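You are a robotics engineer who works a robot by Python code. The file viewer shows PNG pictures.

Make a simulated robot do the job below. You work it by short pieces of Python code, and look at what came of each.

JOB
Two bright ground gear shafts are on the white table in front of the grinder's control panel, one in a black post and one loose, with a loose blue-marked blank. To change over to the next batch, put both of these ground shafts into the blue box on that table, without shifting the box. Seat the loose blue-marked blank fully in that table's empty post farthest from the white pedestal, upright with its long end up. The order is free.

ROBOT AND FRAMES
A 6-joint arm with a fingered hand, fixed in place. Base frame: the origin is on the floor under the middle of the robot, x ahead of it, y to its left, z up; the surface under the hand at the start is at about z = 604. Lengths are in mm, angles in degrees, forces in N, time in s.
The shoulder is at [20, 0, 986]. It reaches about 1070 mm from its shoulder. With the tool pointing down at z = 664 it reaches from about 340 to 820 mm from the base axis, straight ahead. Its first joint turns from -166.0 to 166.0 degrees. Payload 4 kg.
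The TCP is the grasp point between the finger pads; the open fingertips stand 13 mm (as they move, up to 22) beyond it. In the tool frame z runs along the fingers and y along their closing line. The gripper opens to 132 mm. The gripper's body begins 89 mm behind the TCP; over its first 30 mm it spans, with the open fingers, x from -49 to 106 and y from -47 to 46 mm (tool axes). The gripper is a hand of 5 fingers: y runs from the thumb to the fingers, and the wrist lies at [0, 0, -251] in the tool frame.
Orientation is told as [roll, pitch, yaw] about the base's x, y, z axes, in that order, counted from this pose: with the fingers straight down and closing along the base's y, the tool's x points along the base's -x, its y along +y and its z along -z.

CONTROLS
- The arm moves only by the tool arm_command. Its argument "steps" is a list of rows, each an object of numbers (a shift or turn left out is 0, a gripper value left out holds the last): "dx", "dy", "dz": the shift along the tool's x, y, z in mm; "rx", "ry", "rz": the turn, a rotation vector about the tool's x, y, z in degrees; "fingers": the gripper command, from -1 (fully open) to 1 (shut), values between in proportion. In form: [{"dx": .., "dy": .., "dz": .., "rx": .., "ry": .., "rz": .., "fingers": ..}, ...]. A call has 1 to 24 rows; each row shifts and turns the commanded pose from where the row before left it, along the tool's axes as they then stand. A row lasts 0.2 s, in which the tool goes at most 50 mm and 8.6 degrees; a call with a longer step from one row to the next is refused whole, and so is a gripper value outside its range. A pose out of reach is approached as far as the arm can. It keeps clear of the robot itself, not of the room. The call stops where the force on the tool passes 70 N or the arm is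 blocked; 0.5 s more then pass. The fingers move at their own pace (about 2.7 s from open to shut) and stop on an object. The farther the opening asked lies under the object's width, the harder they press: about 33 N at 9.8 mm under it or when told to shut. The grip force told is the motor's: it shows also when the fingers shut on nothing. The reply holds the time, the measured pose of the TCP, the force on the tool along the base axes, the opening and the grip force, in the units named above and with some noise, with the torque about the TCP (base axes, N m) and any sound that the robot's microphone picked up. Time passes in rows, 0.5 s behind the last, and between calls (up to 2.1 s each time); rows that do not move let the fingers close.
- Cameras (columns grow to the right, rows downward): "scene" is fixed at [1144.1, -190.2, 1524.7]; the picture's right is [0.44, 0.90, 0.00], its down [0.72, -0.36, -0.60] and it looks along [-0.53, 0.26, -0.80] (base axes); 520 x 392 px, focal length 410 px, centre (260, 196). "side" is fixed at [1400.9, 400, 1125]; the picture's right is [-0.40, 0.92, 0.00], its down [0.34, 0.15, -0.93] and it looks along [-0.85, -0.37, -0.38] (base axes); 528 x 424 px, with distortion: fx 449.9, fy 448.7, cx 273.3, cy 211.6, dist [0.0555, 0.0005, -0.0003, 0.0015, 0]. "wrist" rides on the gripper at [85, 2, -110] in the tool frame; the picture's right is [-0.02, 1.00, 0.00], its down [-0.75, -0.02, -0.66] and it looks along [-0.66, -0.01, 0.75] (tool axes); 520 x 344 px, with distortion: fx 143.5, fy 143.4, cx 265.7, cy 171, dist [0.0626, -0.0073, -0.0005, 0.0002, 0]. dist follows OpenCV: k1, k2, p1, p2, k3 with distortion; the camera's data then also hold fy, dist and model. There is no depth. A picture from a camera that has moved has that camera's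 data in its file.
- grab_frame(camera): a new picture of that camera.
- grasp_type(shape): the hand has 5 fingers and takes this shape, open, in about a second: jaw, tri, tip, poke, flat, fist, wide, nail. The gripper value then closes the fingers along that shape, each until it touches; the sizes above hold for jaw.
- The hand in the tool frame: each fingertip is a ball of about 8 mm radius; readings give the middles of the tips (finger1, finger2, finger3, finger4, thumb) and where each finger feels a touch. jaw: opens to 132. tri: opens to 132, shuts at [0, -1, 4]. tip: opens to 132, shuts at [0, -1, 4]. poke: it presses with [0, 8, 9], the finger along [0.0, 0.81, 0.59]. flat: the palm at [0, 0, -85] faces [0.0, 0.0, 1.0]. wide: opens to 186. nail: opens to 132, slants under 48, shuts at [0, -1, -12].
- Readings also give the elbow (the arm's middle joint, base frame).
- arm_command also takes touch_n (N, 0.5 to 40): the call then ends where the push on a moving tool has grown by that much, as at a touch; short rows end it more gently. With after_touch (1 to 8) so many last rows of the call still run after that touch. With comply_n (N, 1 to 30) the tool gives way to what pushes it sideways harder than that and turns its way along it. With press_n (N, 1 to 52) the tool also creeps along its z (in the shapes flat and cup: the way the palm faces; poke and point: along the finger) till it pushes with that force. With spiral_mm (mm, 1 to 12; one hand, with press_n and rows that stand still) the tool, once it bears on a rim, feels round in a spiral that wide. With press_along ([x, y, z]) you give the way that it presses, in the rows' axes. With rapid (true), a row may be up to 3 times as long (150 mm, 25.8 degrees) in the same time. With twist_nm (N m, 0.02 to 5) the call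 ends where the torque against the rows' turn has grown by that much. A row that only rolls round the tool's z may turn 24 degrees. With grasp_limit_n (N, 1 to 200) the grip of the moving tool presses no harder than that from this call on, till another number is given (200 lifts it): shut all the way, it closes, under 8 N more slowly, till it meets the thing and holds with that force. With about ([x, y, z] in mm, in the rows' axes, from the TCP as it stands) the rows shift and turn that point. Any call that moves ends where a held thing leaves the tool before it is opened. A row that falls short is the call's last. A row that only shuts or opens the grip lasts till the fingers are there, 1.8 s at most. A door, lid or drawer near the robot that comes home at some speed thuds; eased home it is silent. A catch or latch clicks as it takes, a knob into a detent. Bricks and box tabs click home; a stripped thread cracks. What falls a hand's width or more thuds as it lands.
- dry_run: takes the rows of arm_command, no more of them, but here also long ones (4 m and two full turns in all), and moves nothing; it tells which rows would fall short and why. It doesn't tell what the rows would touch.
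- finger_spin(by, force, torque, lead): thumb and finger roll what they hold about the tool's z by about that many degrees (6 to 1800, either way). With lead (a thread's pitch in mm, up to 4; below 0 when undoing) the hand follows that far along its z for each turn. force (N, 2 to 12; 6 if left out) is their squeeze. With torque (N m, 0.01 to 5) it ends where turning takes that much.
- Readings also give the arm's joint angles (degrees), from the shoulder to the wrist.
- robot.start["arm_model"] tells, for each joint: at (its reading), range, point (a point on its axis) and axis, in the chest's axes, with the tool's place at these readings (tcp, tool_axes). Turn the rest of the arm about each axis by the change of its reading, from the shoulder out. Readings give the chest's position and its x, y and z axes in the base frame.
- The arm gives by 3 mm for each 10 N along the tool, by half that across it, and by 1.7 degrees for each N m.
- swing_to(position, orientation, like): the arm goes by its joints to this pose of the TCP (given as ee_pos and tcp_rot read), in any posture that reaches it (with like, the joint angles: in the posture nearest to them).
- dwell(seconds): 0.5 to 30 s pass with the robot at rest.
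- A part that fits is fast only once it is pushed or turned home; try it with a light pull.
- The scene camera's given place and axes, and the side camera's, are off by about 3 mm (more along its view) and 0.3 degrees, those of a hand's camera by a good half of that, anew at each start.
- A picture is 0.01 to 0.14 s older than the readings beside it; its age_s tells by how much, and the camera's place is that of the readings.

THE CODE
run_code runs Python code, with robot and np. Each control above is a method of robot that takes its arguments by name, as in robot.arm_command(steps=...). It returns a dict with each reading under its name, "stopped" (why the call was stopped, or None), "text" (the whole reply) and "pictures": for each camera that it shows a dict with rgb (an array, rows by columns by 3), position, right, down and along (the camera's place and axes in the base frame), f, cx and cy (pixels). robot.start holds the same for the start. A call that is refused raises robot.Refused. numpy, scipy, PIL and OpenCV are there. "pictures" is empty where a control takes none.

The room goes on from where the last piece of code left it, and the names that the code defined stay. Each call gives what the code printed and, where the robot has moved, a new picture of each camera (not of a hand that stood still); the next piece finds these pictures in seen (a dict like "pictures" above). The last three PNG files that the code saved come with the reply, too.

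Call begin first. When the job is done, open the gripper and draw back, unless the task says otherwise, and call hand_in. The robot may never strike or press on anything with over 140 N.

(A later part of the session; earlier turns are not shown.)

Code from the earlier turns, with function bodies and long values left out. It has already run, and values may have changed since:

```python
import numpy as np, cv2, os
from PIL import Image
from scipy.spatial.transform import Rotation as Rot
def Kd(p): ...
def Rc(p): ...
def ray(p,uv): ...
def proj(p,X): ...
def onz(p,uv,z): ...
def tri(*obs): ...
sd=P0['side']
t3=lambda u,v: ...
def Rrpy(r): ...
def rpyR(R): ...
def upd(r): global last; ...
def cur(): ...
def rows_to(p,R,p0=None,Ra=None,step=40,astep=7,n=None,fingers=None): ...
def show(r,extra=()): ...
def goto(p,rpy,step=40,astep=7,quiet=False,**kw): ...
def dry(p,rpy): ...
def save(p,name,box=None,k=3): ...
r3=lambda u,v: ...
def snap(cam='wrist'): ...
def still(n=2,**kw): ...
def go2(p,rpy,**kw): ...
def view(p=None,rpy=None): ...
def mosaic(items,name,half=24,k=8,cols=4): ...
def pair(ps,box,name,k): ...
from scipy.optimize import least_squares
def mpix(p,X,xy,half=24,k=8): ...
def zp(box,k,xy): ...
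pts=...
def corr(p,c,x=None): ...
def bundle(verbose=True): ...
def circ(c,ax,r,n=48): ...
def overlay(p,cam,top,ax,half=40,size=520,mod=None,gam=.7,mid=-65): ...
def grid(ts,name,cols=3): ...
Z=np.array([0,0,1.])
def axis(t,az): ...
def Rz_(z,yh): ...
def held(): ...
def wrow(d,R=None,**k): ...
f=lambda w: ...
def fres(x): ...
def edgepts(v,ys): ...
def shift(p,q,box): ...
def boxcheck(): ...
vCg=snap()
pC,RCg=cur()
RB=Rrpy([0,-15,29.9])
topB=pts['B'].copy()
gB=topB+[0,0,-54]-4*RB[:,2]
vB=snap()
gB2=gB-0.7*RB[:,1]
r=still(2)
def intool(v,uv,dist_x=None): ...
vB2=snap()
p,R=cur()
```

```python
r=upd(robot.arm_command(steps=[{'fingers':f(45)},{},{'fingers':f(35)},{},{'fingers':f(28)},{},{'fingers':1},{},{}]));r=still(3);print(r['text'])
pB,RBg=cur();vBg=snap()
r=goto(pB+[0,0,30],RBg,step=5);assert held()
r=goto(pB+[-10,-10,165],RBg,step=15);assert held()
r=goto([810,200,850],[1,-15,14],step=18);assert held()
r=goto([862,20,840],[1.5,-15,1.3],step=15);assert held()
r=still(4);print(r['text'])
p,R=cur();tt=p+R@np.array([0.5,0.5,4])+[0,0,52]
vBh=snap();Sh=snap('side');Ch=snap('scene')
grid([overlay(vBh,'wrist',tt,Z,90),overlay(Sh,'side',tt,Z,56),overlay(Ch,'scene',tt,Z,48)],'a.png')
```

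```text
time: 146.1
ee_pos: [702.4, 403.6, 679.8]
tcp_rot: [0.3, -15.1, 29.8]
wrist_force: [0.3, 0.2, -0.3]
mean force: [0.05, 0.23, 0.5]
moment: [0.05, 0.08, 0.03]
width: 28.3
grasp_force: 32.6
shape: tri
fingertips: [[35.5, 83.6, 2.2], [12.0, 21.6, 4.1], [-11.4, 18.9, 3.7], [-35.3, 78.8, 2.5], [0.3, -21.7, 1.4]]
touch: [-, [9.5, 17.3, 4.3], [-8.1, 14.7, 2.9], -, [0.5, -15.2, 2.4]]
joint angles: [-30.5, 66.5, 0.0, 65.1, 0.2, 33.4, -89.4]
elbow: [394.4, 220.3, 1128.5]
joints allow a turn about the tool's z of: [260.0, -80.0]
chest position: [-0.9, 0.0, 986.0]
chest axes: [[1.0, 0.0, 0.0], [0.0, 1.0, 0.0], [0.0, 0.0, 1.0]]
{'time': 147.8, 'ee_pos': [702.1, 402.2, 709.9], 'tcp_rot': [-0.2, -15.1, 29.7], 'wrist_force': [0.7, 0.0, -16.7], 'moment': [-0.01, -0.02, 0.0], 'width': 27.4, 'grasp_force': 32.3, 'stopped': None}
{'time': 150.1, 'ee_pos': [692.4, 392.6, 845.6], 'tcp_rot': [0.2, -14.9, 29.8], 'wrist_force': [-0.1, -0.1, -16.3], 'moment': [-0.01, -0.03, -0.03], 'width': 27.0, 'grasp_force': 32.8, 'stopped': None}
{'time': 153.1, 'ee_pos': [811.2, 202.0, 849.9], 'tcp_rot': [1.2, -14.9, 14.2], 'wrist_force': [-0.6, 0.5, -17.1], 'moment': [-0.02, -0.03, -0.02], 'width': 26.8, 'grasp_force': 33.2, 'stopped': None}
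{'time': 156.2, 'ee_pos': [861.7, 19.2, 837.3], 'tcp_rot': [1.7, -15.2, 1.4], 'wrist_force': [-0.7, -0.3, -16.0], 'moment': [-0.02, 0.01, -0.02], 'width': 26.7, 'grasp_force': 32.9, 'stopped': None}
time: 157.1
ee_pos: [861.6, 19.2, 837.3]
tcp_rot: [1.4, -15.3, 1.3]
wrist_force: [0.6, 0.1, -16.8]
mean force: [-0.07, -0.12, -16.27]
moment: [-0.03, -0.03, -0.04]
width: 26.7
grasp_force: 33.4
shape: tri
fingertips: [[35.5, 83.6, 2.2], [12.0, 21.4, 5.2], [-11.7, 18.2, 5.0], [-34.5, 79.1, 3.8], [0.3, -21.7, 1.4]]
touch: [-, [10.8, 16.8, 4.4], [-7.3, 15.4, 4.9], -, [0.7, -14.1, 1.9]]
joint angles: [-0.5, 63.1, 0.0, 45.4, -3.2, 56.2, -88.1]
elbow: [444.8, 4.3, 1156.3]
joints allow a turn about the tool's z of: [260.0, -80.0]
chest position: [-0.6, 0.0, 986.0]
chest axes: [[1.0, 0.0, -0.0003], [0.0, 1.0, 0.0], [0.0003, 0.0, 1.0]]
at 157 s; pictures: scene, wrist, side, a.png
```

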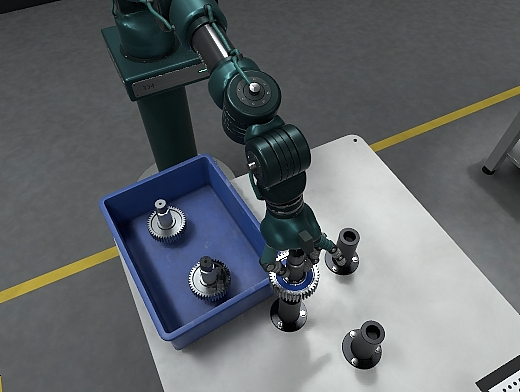

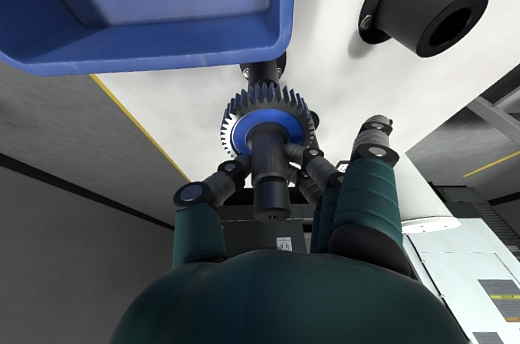

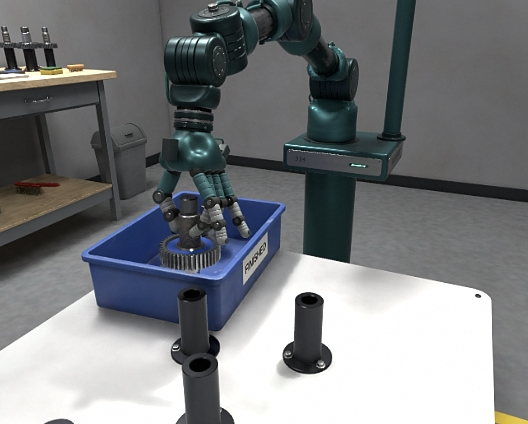

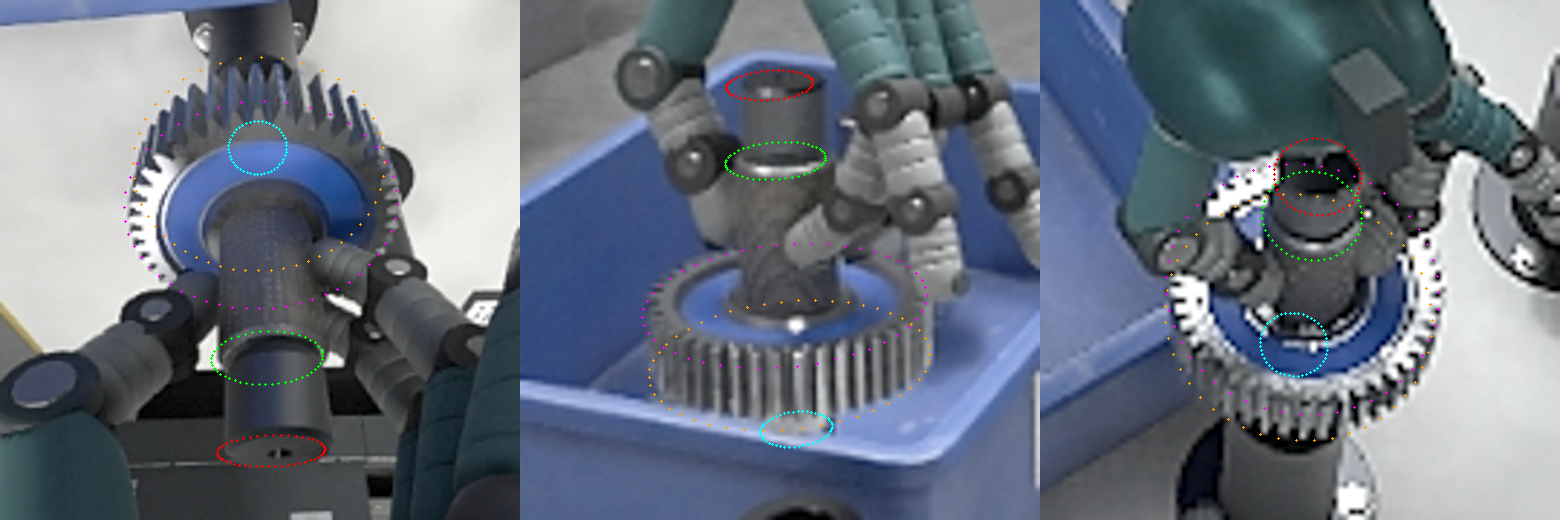

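```python
from scipy.ndimage import map_coordinates
def ringpts(v,top,ax,h=-82,r0=29,r1=42):
    q=corr(v,'wrist');im=v['rgb'].astype(float);bl=im[...,2]-0.5*(im[...,0]+im[...,1])
    rs=np.linspace(r0,r1,53);cs=np.array([proj(q,circ(np.array(top)+h*np.array(ax),ax,r,90)) for r in rs])
    out=[]
    for j in range(90):
        s_=map_coordinates(bl,[cs[:,j,1],cs[:,j,0]],order=1)
        hi=np.median(s_[:12]);lo=np.median(s_[-6:])
        if hi<45 or lo>20 or s_[:12].min()<35: continue
        th=(hi+lo)/2;k=np.argmax(s_<th)
        t=(s_[k-1]-th)/(s_[k-1]-s_[k]);out.append(cs[k-1,j]*(1-t)+cs[k,j]*t)
    return np.array(out)
def crop6(v,pp=None,k=7):
    a=np.array(Image.fromarray(v['rgb'][80:235,215:325]).resize((110*k,155*k),Image.BICUBIC));a=((a/255.)**.6*255).astype(np.uint8).copy()
    if pp is not None:
        for w in pp: cv2.circle(a,(int((w[0]-215+.5)*k),int((w[1]-80+.5)*k)),2,(255,0,0),-1)
    return a
e0=ringpts(vB2,topB,Z);e1=ringpts(vBh,tt,Z)
grid([crop6(vB2,e0),crop6(vBh,e1)],'a.png',cols=2)
```

```text
at 157 s; pictures: a.png
```

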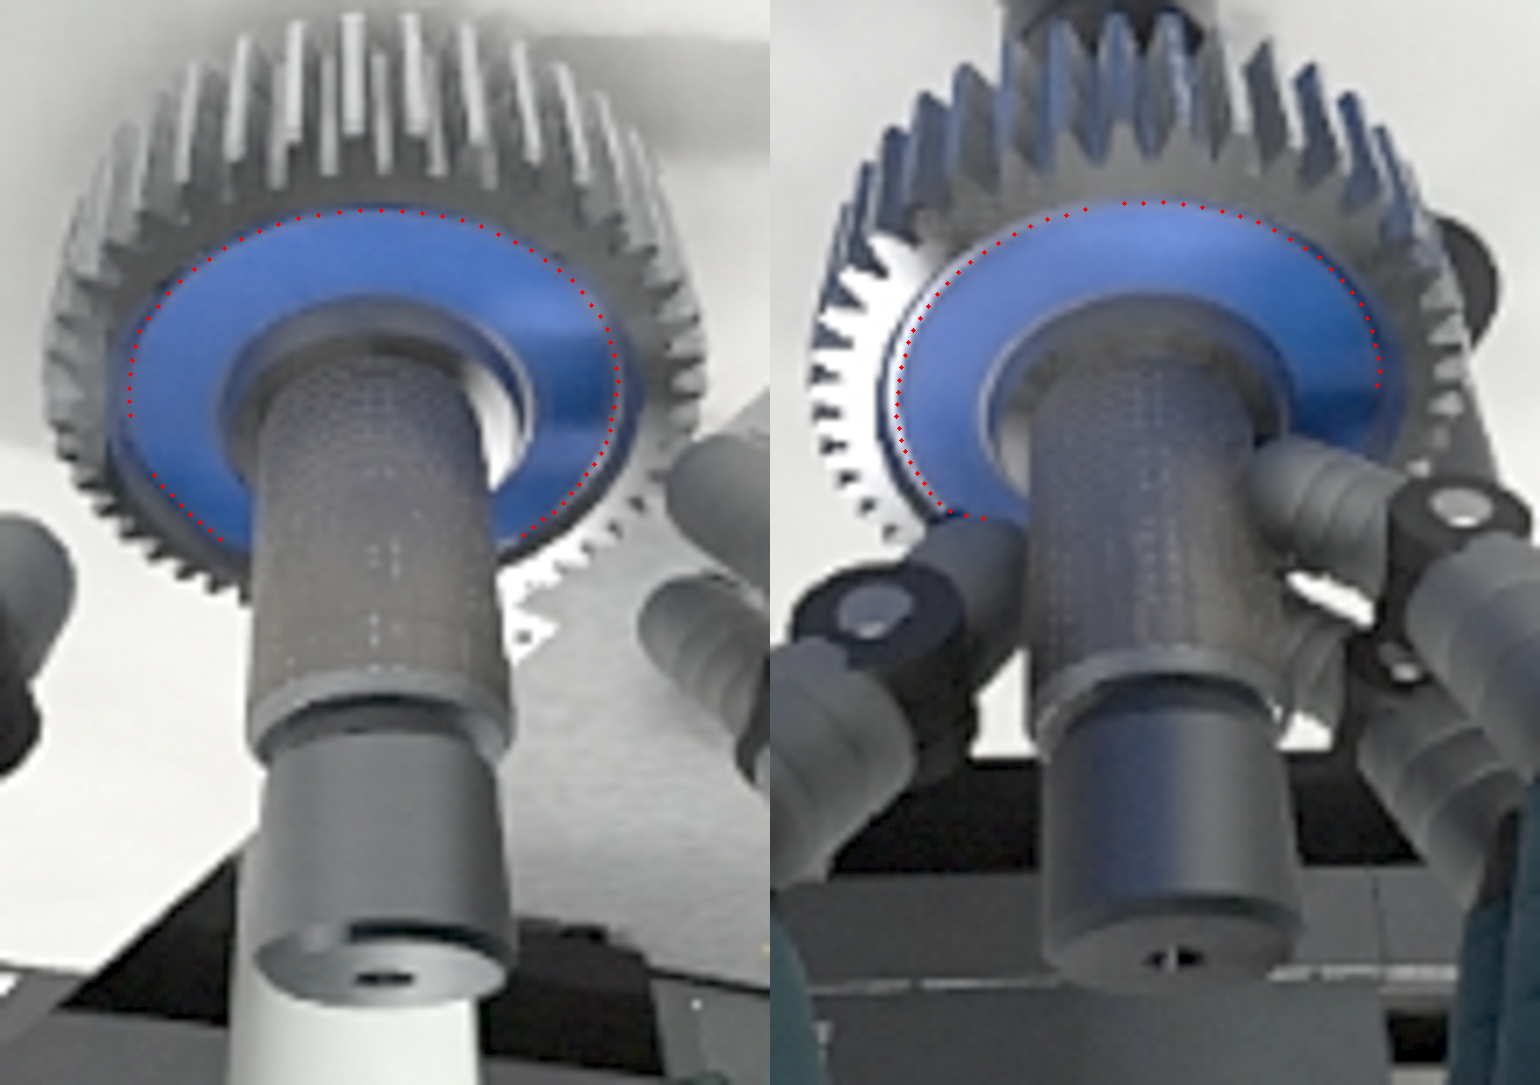

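```python
def ringres(q,e,c,ax,r):
    out=[]
    for uv in e:
        o,d=ray(q,uv);X=o+d*((c-o)@ax)/(d@ax);out.append(np.linalg.norm(X-c)-r)
    return np.array(out)
h0=zp((215,80),7,(381,977));h1=zp((215,80),7,(1173-770,959))
q0=corr(vB2,'wrist')
def g0(x):
    top=np.array([x[0],x[1],730.])
    return np.r_[ringres(q0,e0,top+x[2]*Z,Z,x[3]),5*(proj(q0,top)-h0)]
o=least_squares(g0,[703,403,-82,35],loss='soft_l1',f_scale=.3);print(o.x.round(2),o.fun.std());HR,RR=o.x[2:]
def fitpose(v,e,h,init):
    q=corr(v,'wrist')
    def g(x):
        a=np.array([x[3],x[4],1]);a/=np.linalg.norm(a)
        return np.r_[ringres(q,e,x[:3]+HR*a,a,RR),5*(proj(q,x[:3])-h)]
    o=least_squares(g,[*init,0,0],loss='soft_l1',f_scale=.3);x=o.x;a=np.array([x[3],x[4],1]);a/=np.linalg.norm(a)
    print('top',x[:3].round(1),'lean x,y deg',np.degrees(x[3:]).round(2),'bottom',(x[:3]-129.5*a).round(1),'rms',o.fun.std().round(2))
    return x[:3],a
tb,ab=fitpose(vBh,e1,h1,tt)
p,R=cur();print(p,R.T@(tb-p),R.T@ab)
grid([overlay(vBh,'wrist',tb,ab,90),overlay(Sh,'side',tb,ab,56),overlay(Ch,'scene',tb,ab,48)],'a.png')
```

```text
[703.36 402.14 -82.12  36.36] 0.2967113013751671
top [860.9  21.8 886.1] lean x,y deg [-2.14  0.28] bottom [865.8  21.2 756.7] rms 0.54
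[861.6  19.2 837.3] [-12.2764008    3.81464503 -47.1377749 ] [-0.22780442  0.02948298 -0.97326045]
at 157 s; pictures: a.png
```

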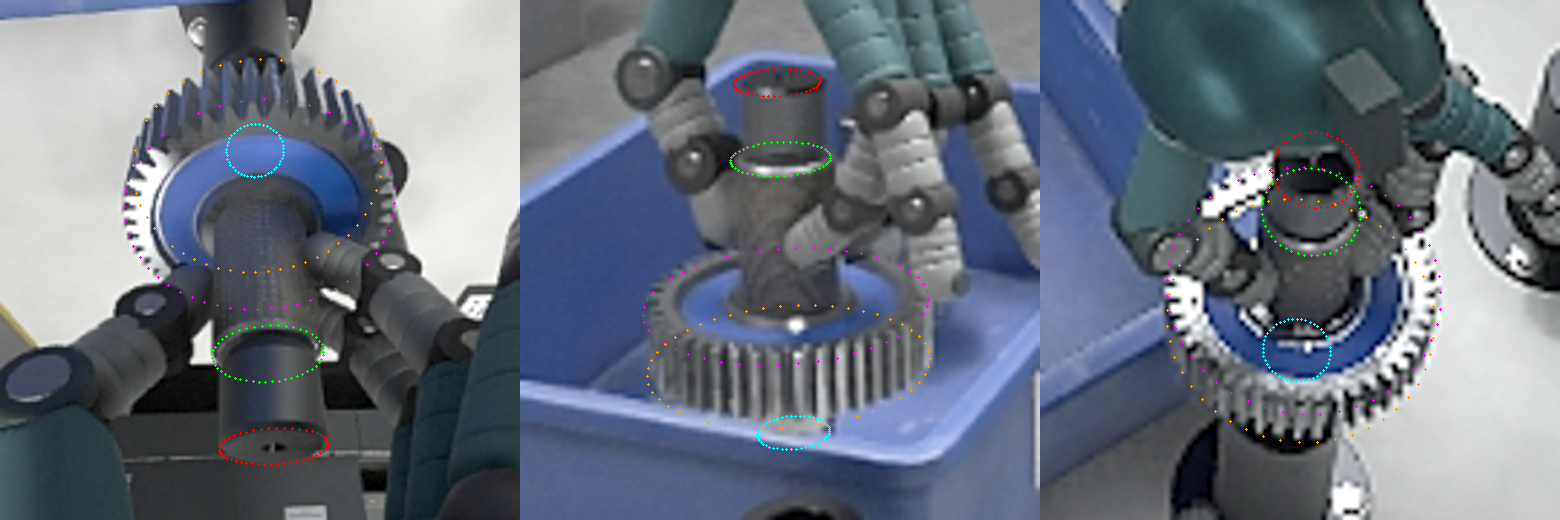

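```python
def avg(n=20):
    rs=[still(1) for _ in range(n)]
    return [np.mean([r[k] for r in rs],0) for k in ('ee_pos','tcp_rot','wrist_force','moment')]
p_,rot_,F_,M_=avg(24);print(p_.round(2),rot_.round(2),F_.round(2),M_.round(3))
com=p_[:2]+1000*np.array([-M_[1]/F_[2],M_[0]/F_[2]]);print('com xy',com)
vBh=snap();e1=ringpts(vBh,tb,ab);e1=e1[e1[:,1]<150]
fitpose(vBh,e1,h1,tb)
q=corr(vBh,'wrist')
def g(x):
    a=np.array([x[3],x[4],1]);a/=np.linalg.norm(a)
    return np.r_[ringres(q,e1,x[:3]+HR*a,a,x[5])/.6,(proj(q,x[:3])-h1)/.3,((x[:3]-80*a)[:2]-com)/.4,(x[5]-RR)/.3]
o=least_squares(g,[*tb,0,0,RR],loss='soft_l1');x=o.x;ab=np.array([x[3],x[4],1]);ab/=np.linalg.norm(ab);tb=x[:3]
print(tb.round(1),np.degrees(x[3:5]).round(2),x[5],'bottom',(tb-129.5*ab).round(1))
Sh=snap('side');Ch=snap('scene')
grid([overlay(vBh,'wrist',tb,ab,90,700),overlay(Sh,'side',tb,ab,50,700),overlay(Ch,'scene',tb,ab,36,700),overlay(sd,'side',pts['C'],Z,50,700)],'a.png',cols=2)
```

```text
[861.6  19.2 837.3] [  1.6 -15.3   1.3] [ 2.000e-01  1.000e-02 -1.615e+01] [-0.033 -0.001  0.002]
com xy [861.54841372  21.23765798]
top [857.8  21.6 887. ] lean x,y deg [-4.26 -0.03] bottom [867.4  21.7 757.8] rms 0.29
[857.1  21.6 887.4] [-4.55 -0.07] 36.28328287359582 bottom [867.3  21.7 758.3]
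at 164 s; pictures: scene, wrist, side, a.png
```

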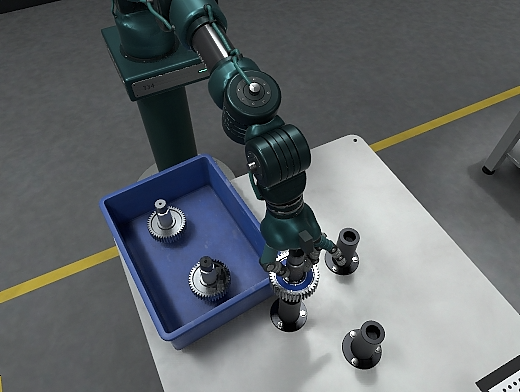

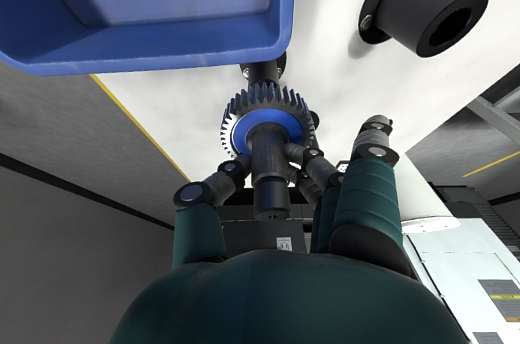

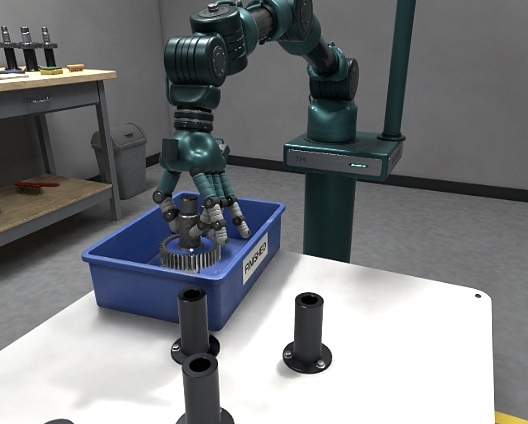

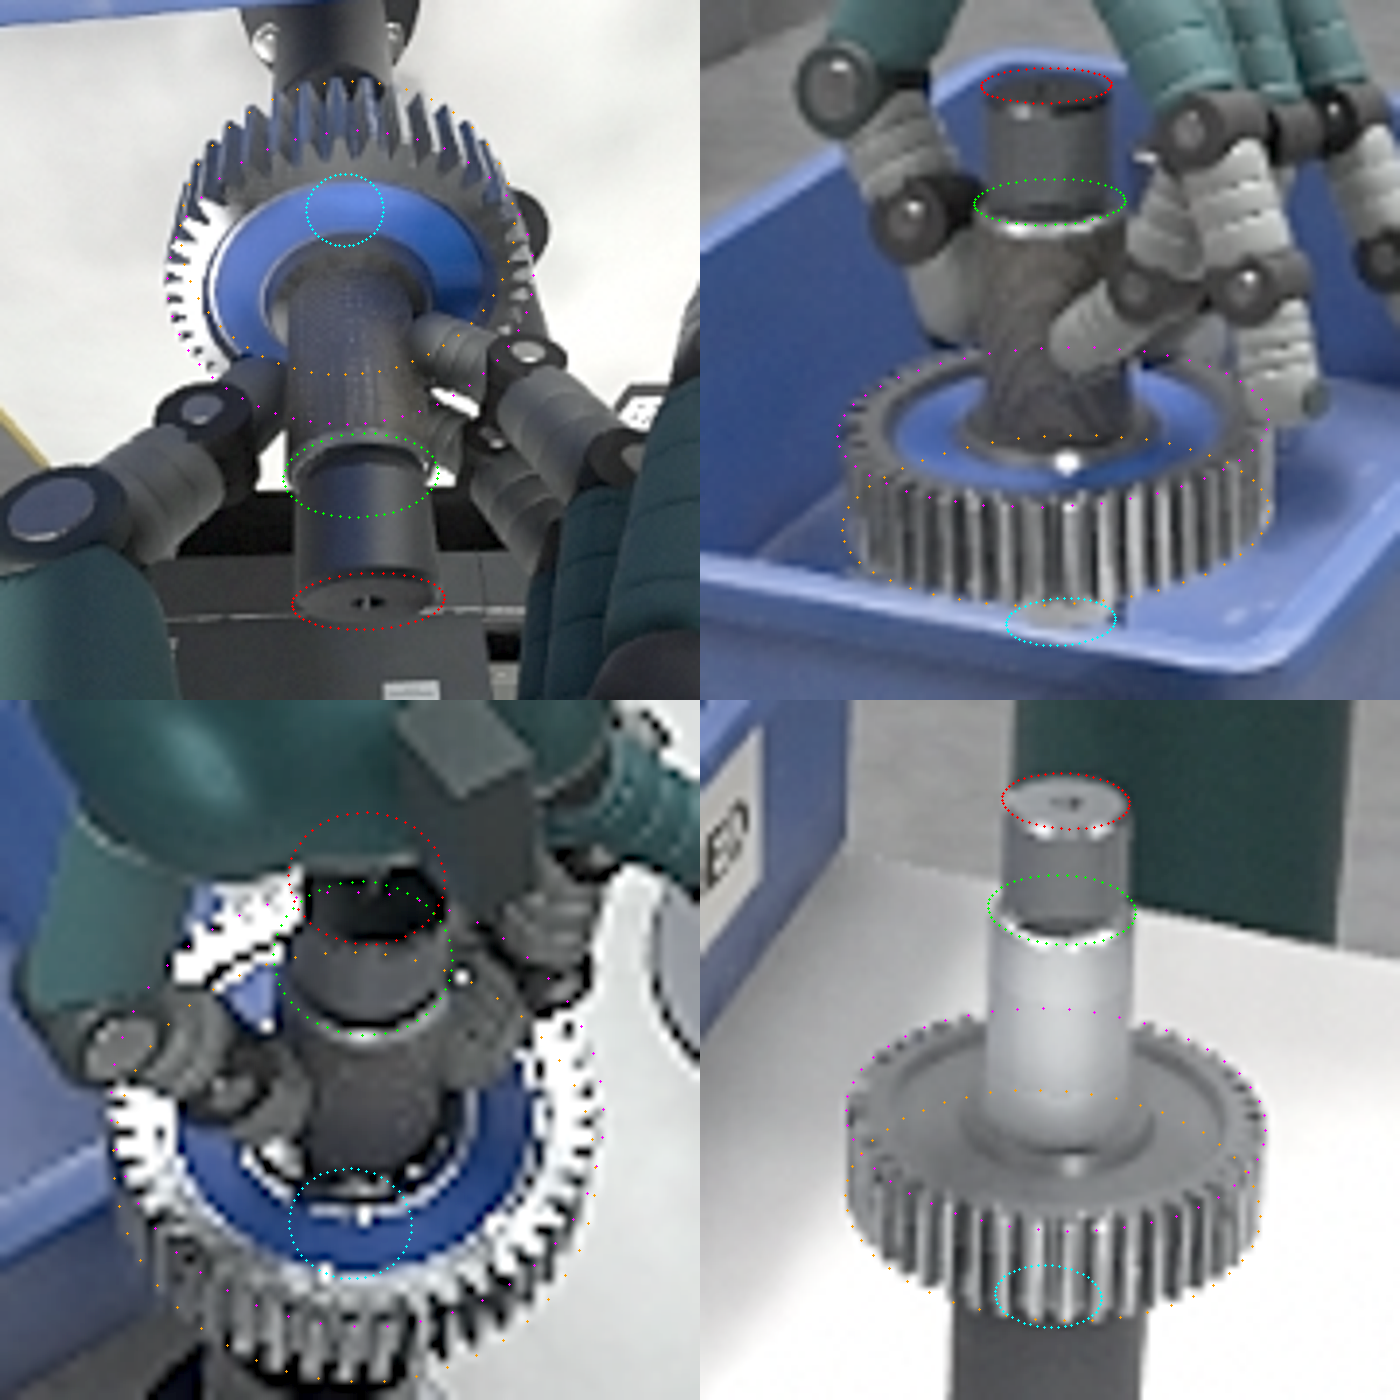

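```python
p,R=p_,Rrpy(rot_)
ab=np.array([np.tan(np.radians(-4.0)),0,1]);ab/=np.linalg.norm(ab)
bot=np.array([866.9,21.6,758.0])
bot_t=R.T@(bot-p);ax_t=R.T@ab;print(bot_t,ax_t)
Rt=Rot.from_euler('y',4.0,degrees=True).as_matrix()@R
P1=pts['P1'].copy()
def place(zb,dxy=(0,0)): return np.array([P1[0]+dxy[0],P1[1]+dxy[1],zb])-Rt@bot_t
print(rpyR(Rt),place(730),dry(place(730),Rt))
r=goto(place(730),Rt,step=5,astep=1);r=still(2);r=goto(place(726),Rt);r=still(2);print(r['text'])
vBh=snap();p,R=cur();bot=p+R@bot_t;ab=R@ax_t;tb=bot+129.5*ab;print(bot,ab)
e1=ringpts(vBh,tb,ab);e1=e1[e1[:,1]<150]
Sh=snap('side');Ch=snap('scene')
grid([overlay(vBh,'wrist',tb,ab,90,700),overlay(Sh,'side',tb,ab,56,700,mid=-80),overlay(Ch,'scene',tb,ab,36,700)],'a.png',cols=2)
grid([crop6(vBh,e1)],'b.png',cols=1)
```

```text
[15.7617746   0.10310102 77.93520278] [-0.19596346  0.02896221 -0.98018341]
[  1.69246853 -11.30101188   1.27871388] [866.05324713  17.6384165  809.4765385 ] every row is in reach
fingertips at the last pose, as now bent (base frame): [[830.0, 101.0, 804.0], [855.0, 39.0, 803.0], [879.0, 37.0, 808.0], [900.0, 97.0, 815.0], [868.0, -3.0, 807.0]]
{'time': 166.1, 'ee_pos': [866.9, 16.0, 810.5], 'tcp_rot': [1.8, -11.4, 1.3], 'wrist_force': [0.5, 0.2, -16.7], 'moment': [-0.04, -0.03, -0.01], 'width': 26.6, 'grasp_force': 33.1, 'stopped': None}
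{'time': 167.2, 'ee_pos': [865.2, 18.3, 805.0], 'tcp_rot': [2.2, -10.8, 1.1], 'wrist_force': [0.0, -0.8, -15.9], 'moment': [0.0, -0.03, 0.0], 'width': 26.6, 'grasp_force': 32.8, 'stopped': None}
time: 167.7
ee_pos: [865.3, 18.1, 805.2]
tcp_rot: [2.2, -10.8, 1.1]
wrist_force: [-1.2, 0.8, -16.5]
mean force: [0.1, 0.01, -16.43]
moment: [-0.03, -0.04, 0.01]
width: 26.6
grasp_force: 33.3
shape: tri
fingertips: [[35.5, 83.6, 2.2], [12.0, 21.4, 5.2], [-11.7, 18.2, 5.0], [-34.5, 79.1, 3.8], [0.3, -21.7, 1.4]]
touch: [-, [8.5, 17.2, 4.7], [-8.5, 14.9, 3.8], -, [0.8, -14.2, 1.1]]
joint angles: [-0.1, 70.4, 0.0, 33.7, -5.1, 64.8, -86.5]
elbow: [462.3, 1.9, 1100.1]
joints allow a turn about the tool's z of: [260.0, -80.0]
chest position: [-0.6, 0.0, 986.0]
chest axes: [[1.0, 0.0, -0.0003], [0.0, 1.0, 0.0], [0.0003, 0.0, 1.0]]
[864.35025693  21.17712115 725.75209686] [ 0.00891655 -0.00851663  0.99992398]
at 168 s; pictures: scene, wrist, side, a.png, b.png
```

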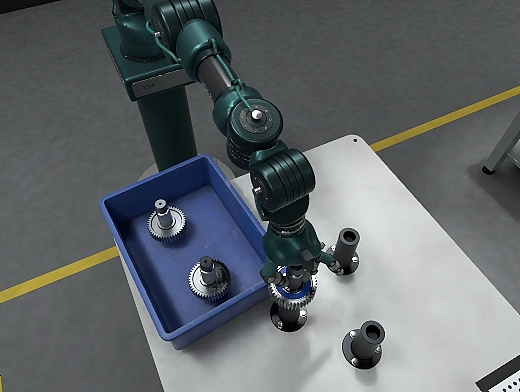

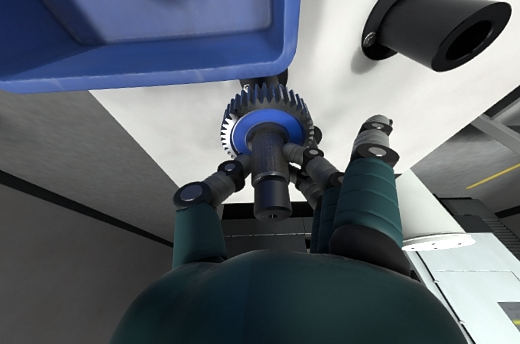

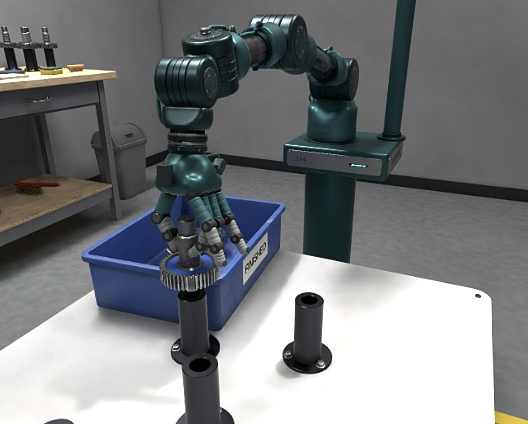

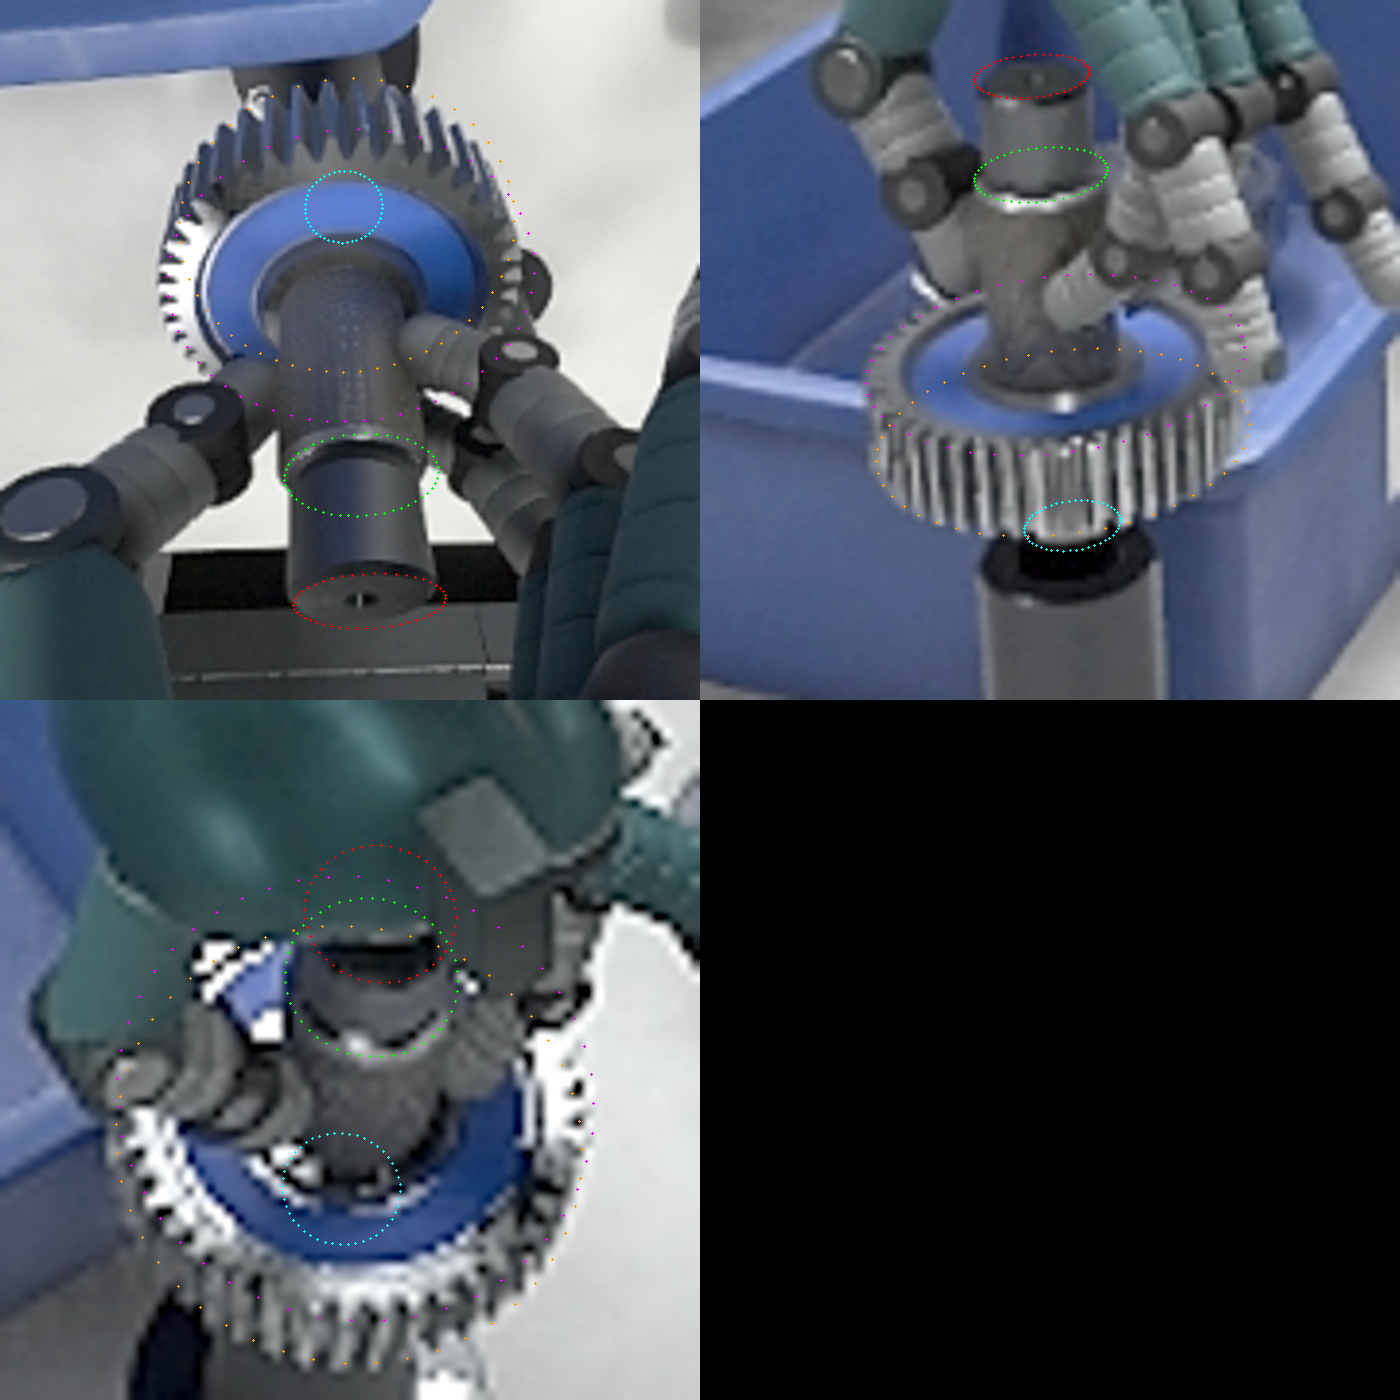

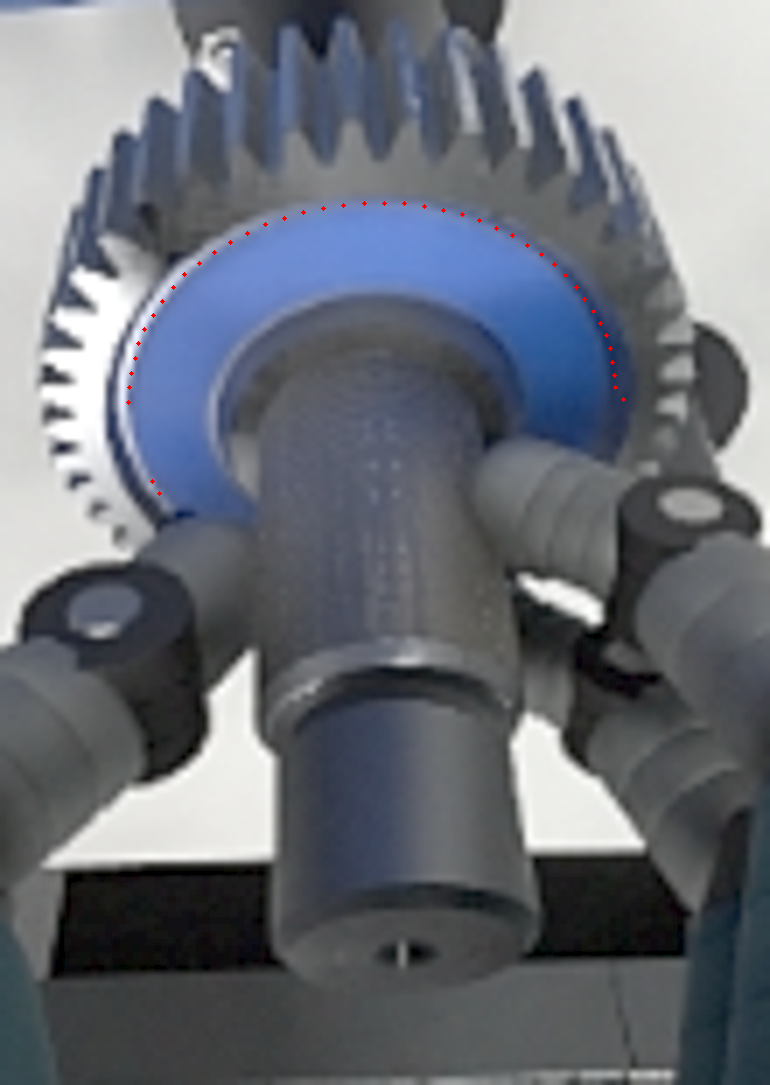

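```python
Rn=cur()[1]
def down(n,d=1.0,touch=5,**kw):
    r=upd(robot.arm_command(steps=[wrow([0,0,-d],Rn)]*n,touch_n=touch,**kw));st=r['stopped']
    r=still(3);p,R=cur()
    print('bottom',(p+R@bot_t).round(1),'tcp',r['ee_pos'],r['tcp_rot'],'F',r['mean force'],'M',r['moment'],st);return st
upd(robot.arm_command(steps=[wrow([0.5,0,0],Rn),{}]))
for i in range(4):
    if down(6): break
p,R=cur();bot=p+R@bot_t;ab=R@ax_t;tb=bot+129.5*ab
grid([overlay(snap('side'),'side',tb,ab,56,700,mid=-80),overlay(snap(),'wrist',tb,ab,90,700)],'a.png',cols=2)
```

```text
bottom [865.3  23.1 718.2] tcp [866.2, 20.0, 797.6] [2.2, -10.8, 1.1] F [0.05, 0.15, -16.16] M [-0.02, -0.05, 0.02] None
bottom [865.9  21.6 714.3] tcp [866.8, 18.5, 793.7] [2.2, -10.8, 1.1] F [-0.19, 0.13, -16.05] M [-0.09, -0.03, -0.01] None
bottom [864.7  22.9 707.3] tcp [865.5, 19.8, 786.7] [2.2, -10.9, 1.1] F [0.16, -0.1, -16.15] M [-0.03, -0.04, 0.02] None
bottom [865.5  22.8 699.7] tcp [866.4, 19.7, 779.1] [2.2, -10.8, 1.1] F [0.33, -0.24, -16.37] M [-0.04, 0.0, 0.02] None
at 177 s; pictures: scene, wrist, side, a.png
```

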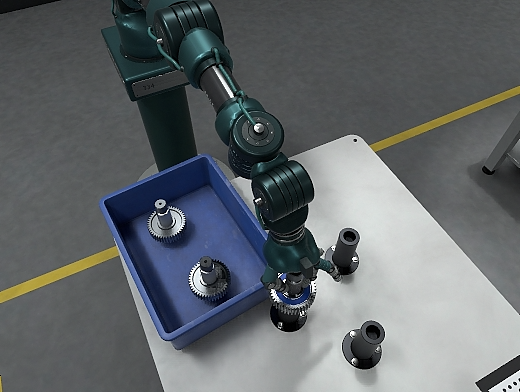

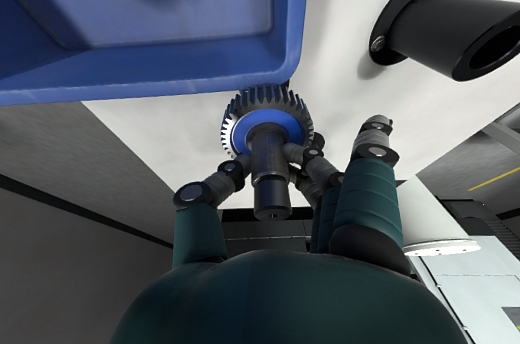

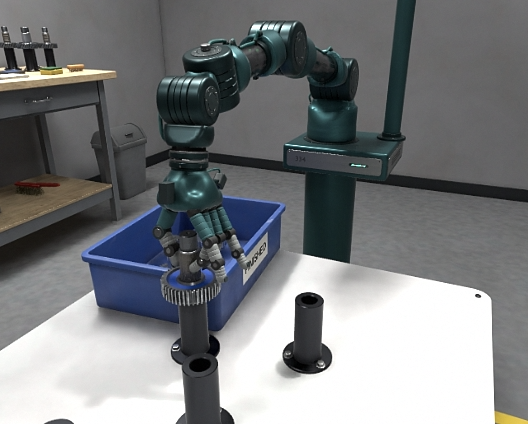

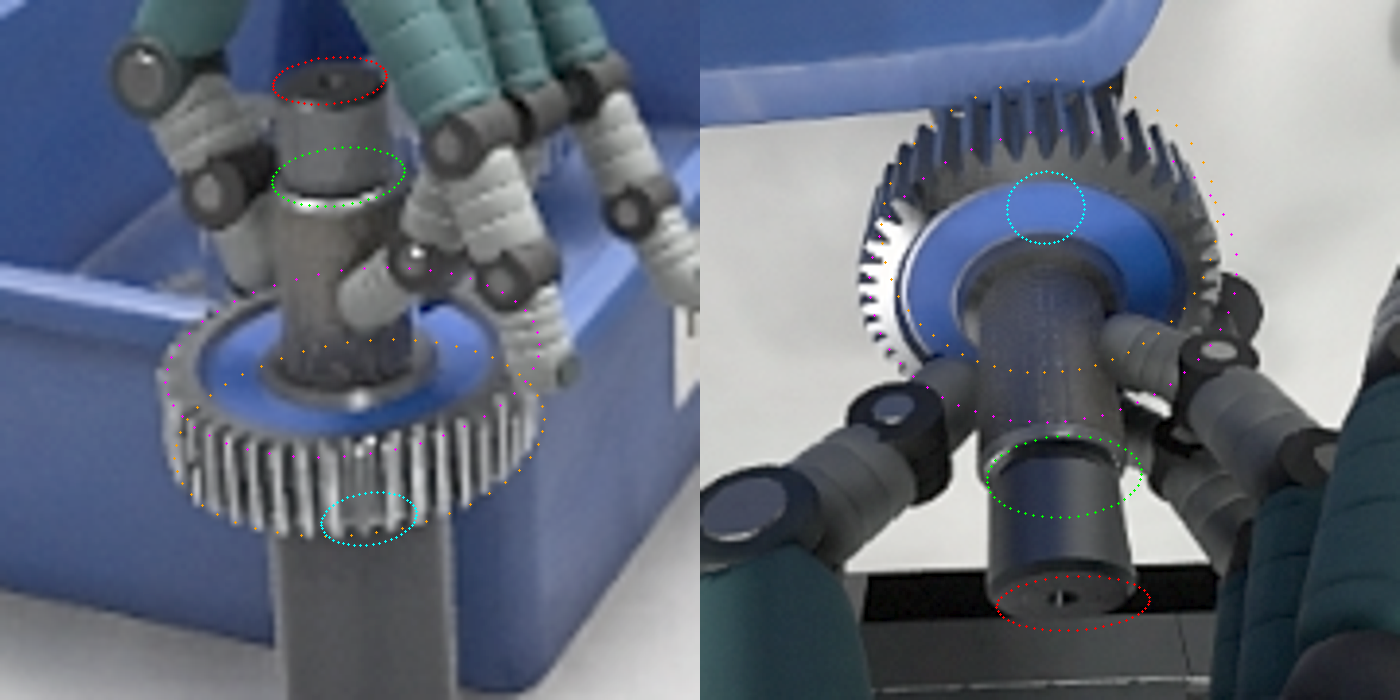

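```python
for i in range(9):
    r=upd(robot.arm_command(steps=[wrow([0,0,-0.75],Rn)]*2+[{}]*2))
    p_,rot_,F_,M_=avg(3);print(p_.round(1),'bottom z',(p_+Rrpy(rot_)@bot_t)[2].round(1),'F',F_.round(1),'M',M_.round(2))
    if F_[2]>-11: break
p,R=cur();bot=p+R@bot_t;ab=R@ax_t;tb=bot+129.5*ab
vv=snap()
grid([overlay(snap('side'),'side',tb,ab,56,700,mid=-80),overlay(vv,'wrist',tb,ab,90,700)],'a.png',cols=2)
save(vv,'b.png',(210,60,330,130),12)
```

```text
[867.   20.1 776.9] bottom z 697.5 F [  0.1  -0.3 -16.2] M [-0.03 -0.01 -0.01]
[866.7  19.4 775.7] bottom z 696.3 F [ -0.2   0.  -16.7] M [-0.03 -0.01 -0.01]
[866.6  20.7 775.1] bottom z 695.7 F [  0.3  -0.2 -14.5] M [-0.03  0.   -0.02]
[866.6  20.7 775.1] bottom z 695.7 F [  0.5  -0.5 -14.6] M [-0.04  0.02  0.  ]
[865.6  18.6 774.6] bottom z 695.2 F [  2.4   0.8 -11.7] M [ 0.01  0.04 -0.04]
[865.6  18.7 774.4] bottom z 695.0 F [ 3.1  0.1 -8.3] M [ 0.02  0.04 -0.02]
at 188 s; pictures: scene, wrist, side, a.png, b.png
```

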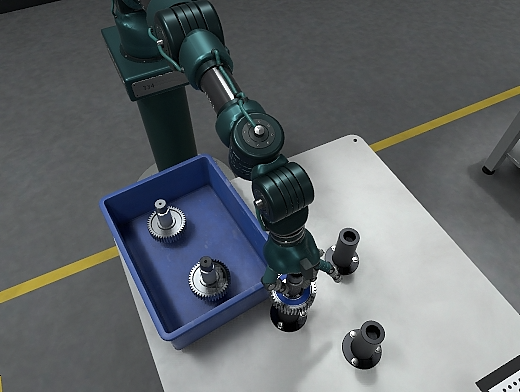

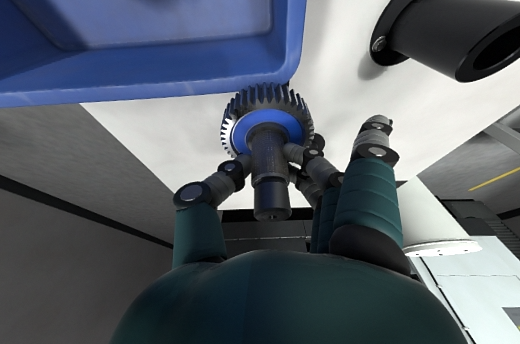

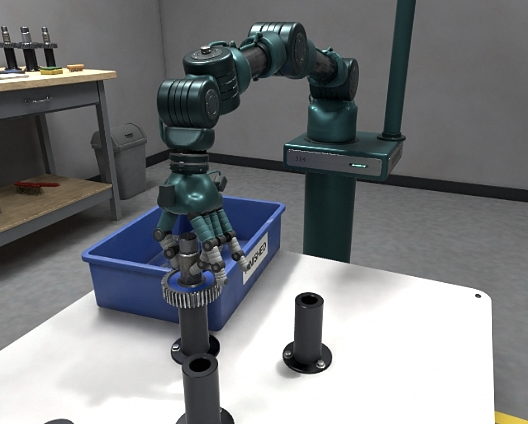

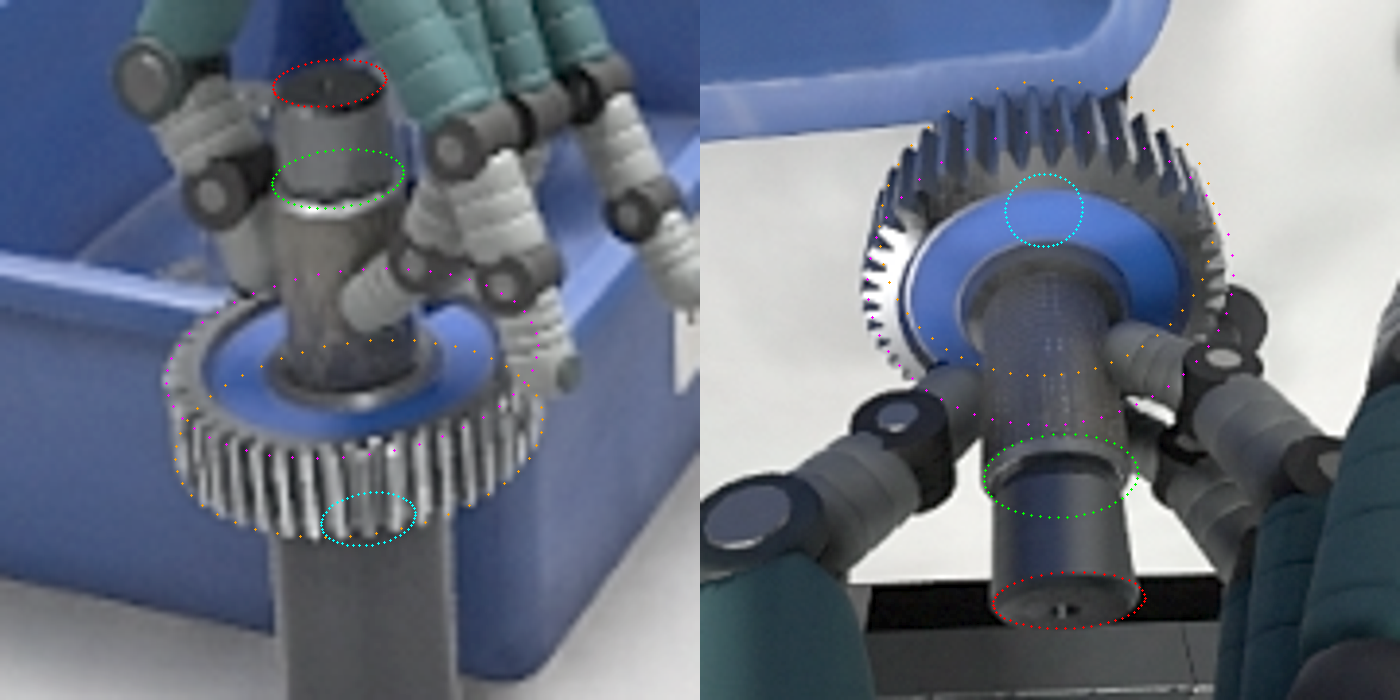

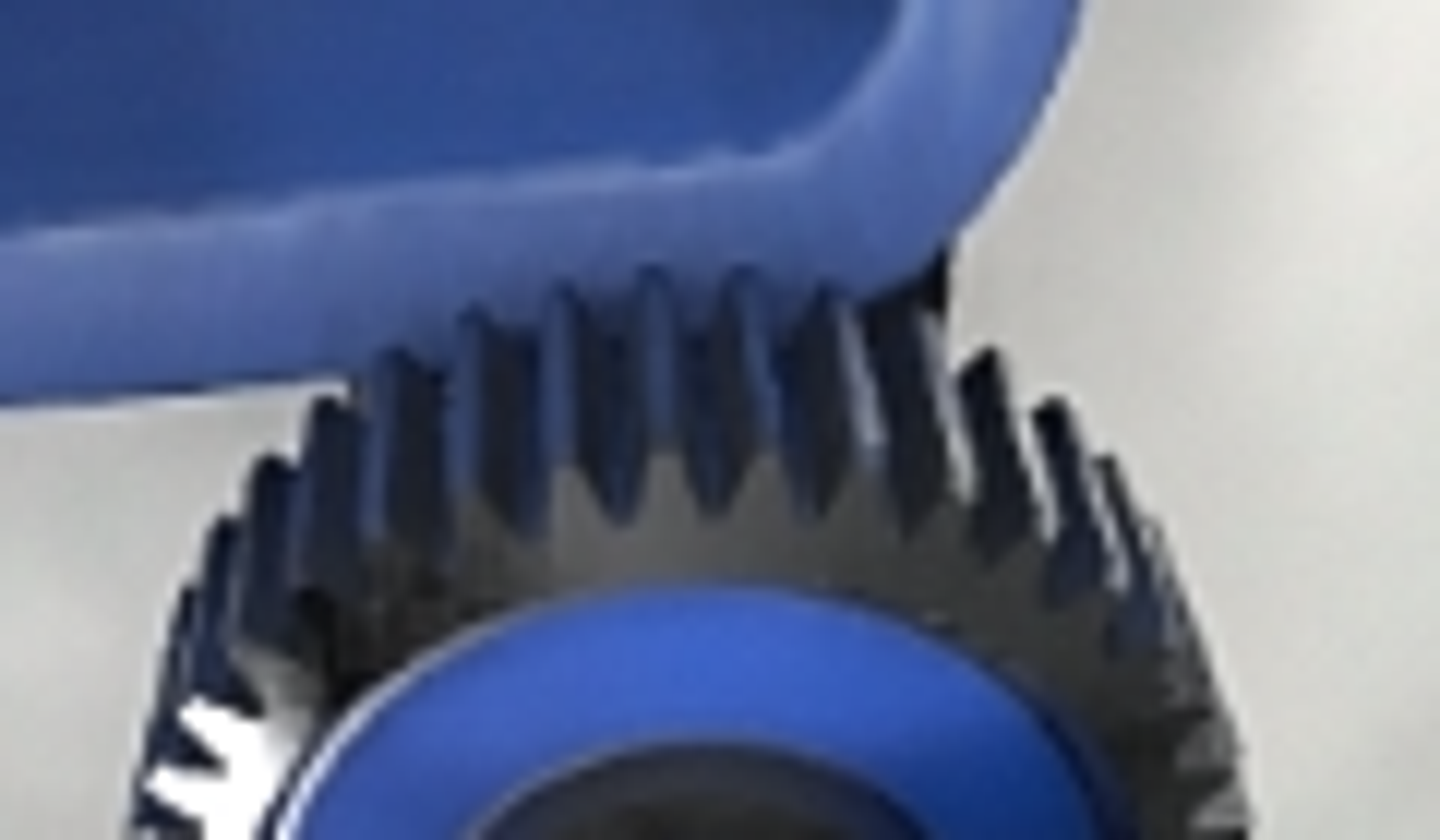

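```python
r=upd(robot.arm_command(steps=[wrow([0,0,0.75],Rn)]*2+[{}]*2));print(avg(3))
def stack(cam,n=6):
    ps=[snap(cam) for _ in range(n)];q=dict(ps[0]);q['rgb']=np.mean([x['rgb'] for x in ps],0).round().astype(np.uint8);return q
Sh=stack('side');Wh=stack('wrist');Ch=stack('scene')
p,R=cur();bot=p+R@bot_t;ab=R@ax_t;tb=bot+129.5*ab;print(tb)
PC=np.array([804,204.8,716.1])
mosaic([(corr(Sh,'side'),tb),(corr(Wh,'wrist'),tb),(corr(Sh,'side'),PC),(corr(Ch,'scene'),PC),(corr(sd,'side'),pts['C']),(corr(sd,'side'),P1)],'a.png',half=20,k=12,cols=3)
boxcheck()
```

```text
[array([866. ,  18.7, 774.2]), array([  2.2, -10.8,   1.1]), array([ 2.7       , -0.16666667, -9.7       ]), array([-0.00333333,  0.04      , -0.00333333])]
[866.20494953  20.67421776 824.24225204]
box shift px (array([ 0.18, -0.03], dtype=float32), 0.999) (array([ 0.08, -0.14], dtype=float32), 0.812) (array([ 0.15, -0.18], dtype=float32), 0.997) (array([ 0.06, -0.03], dtype=float32), 0.999)
at 190 s; pictures: scene, wrist, side, a.png
```

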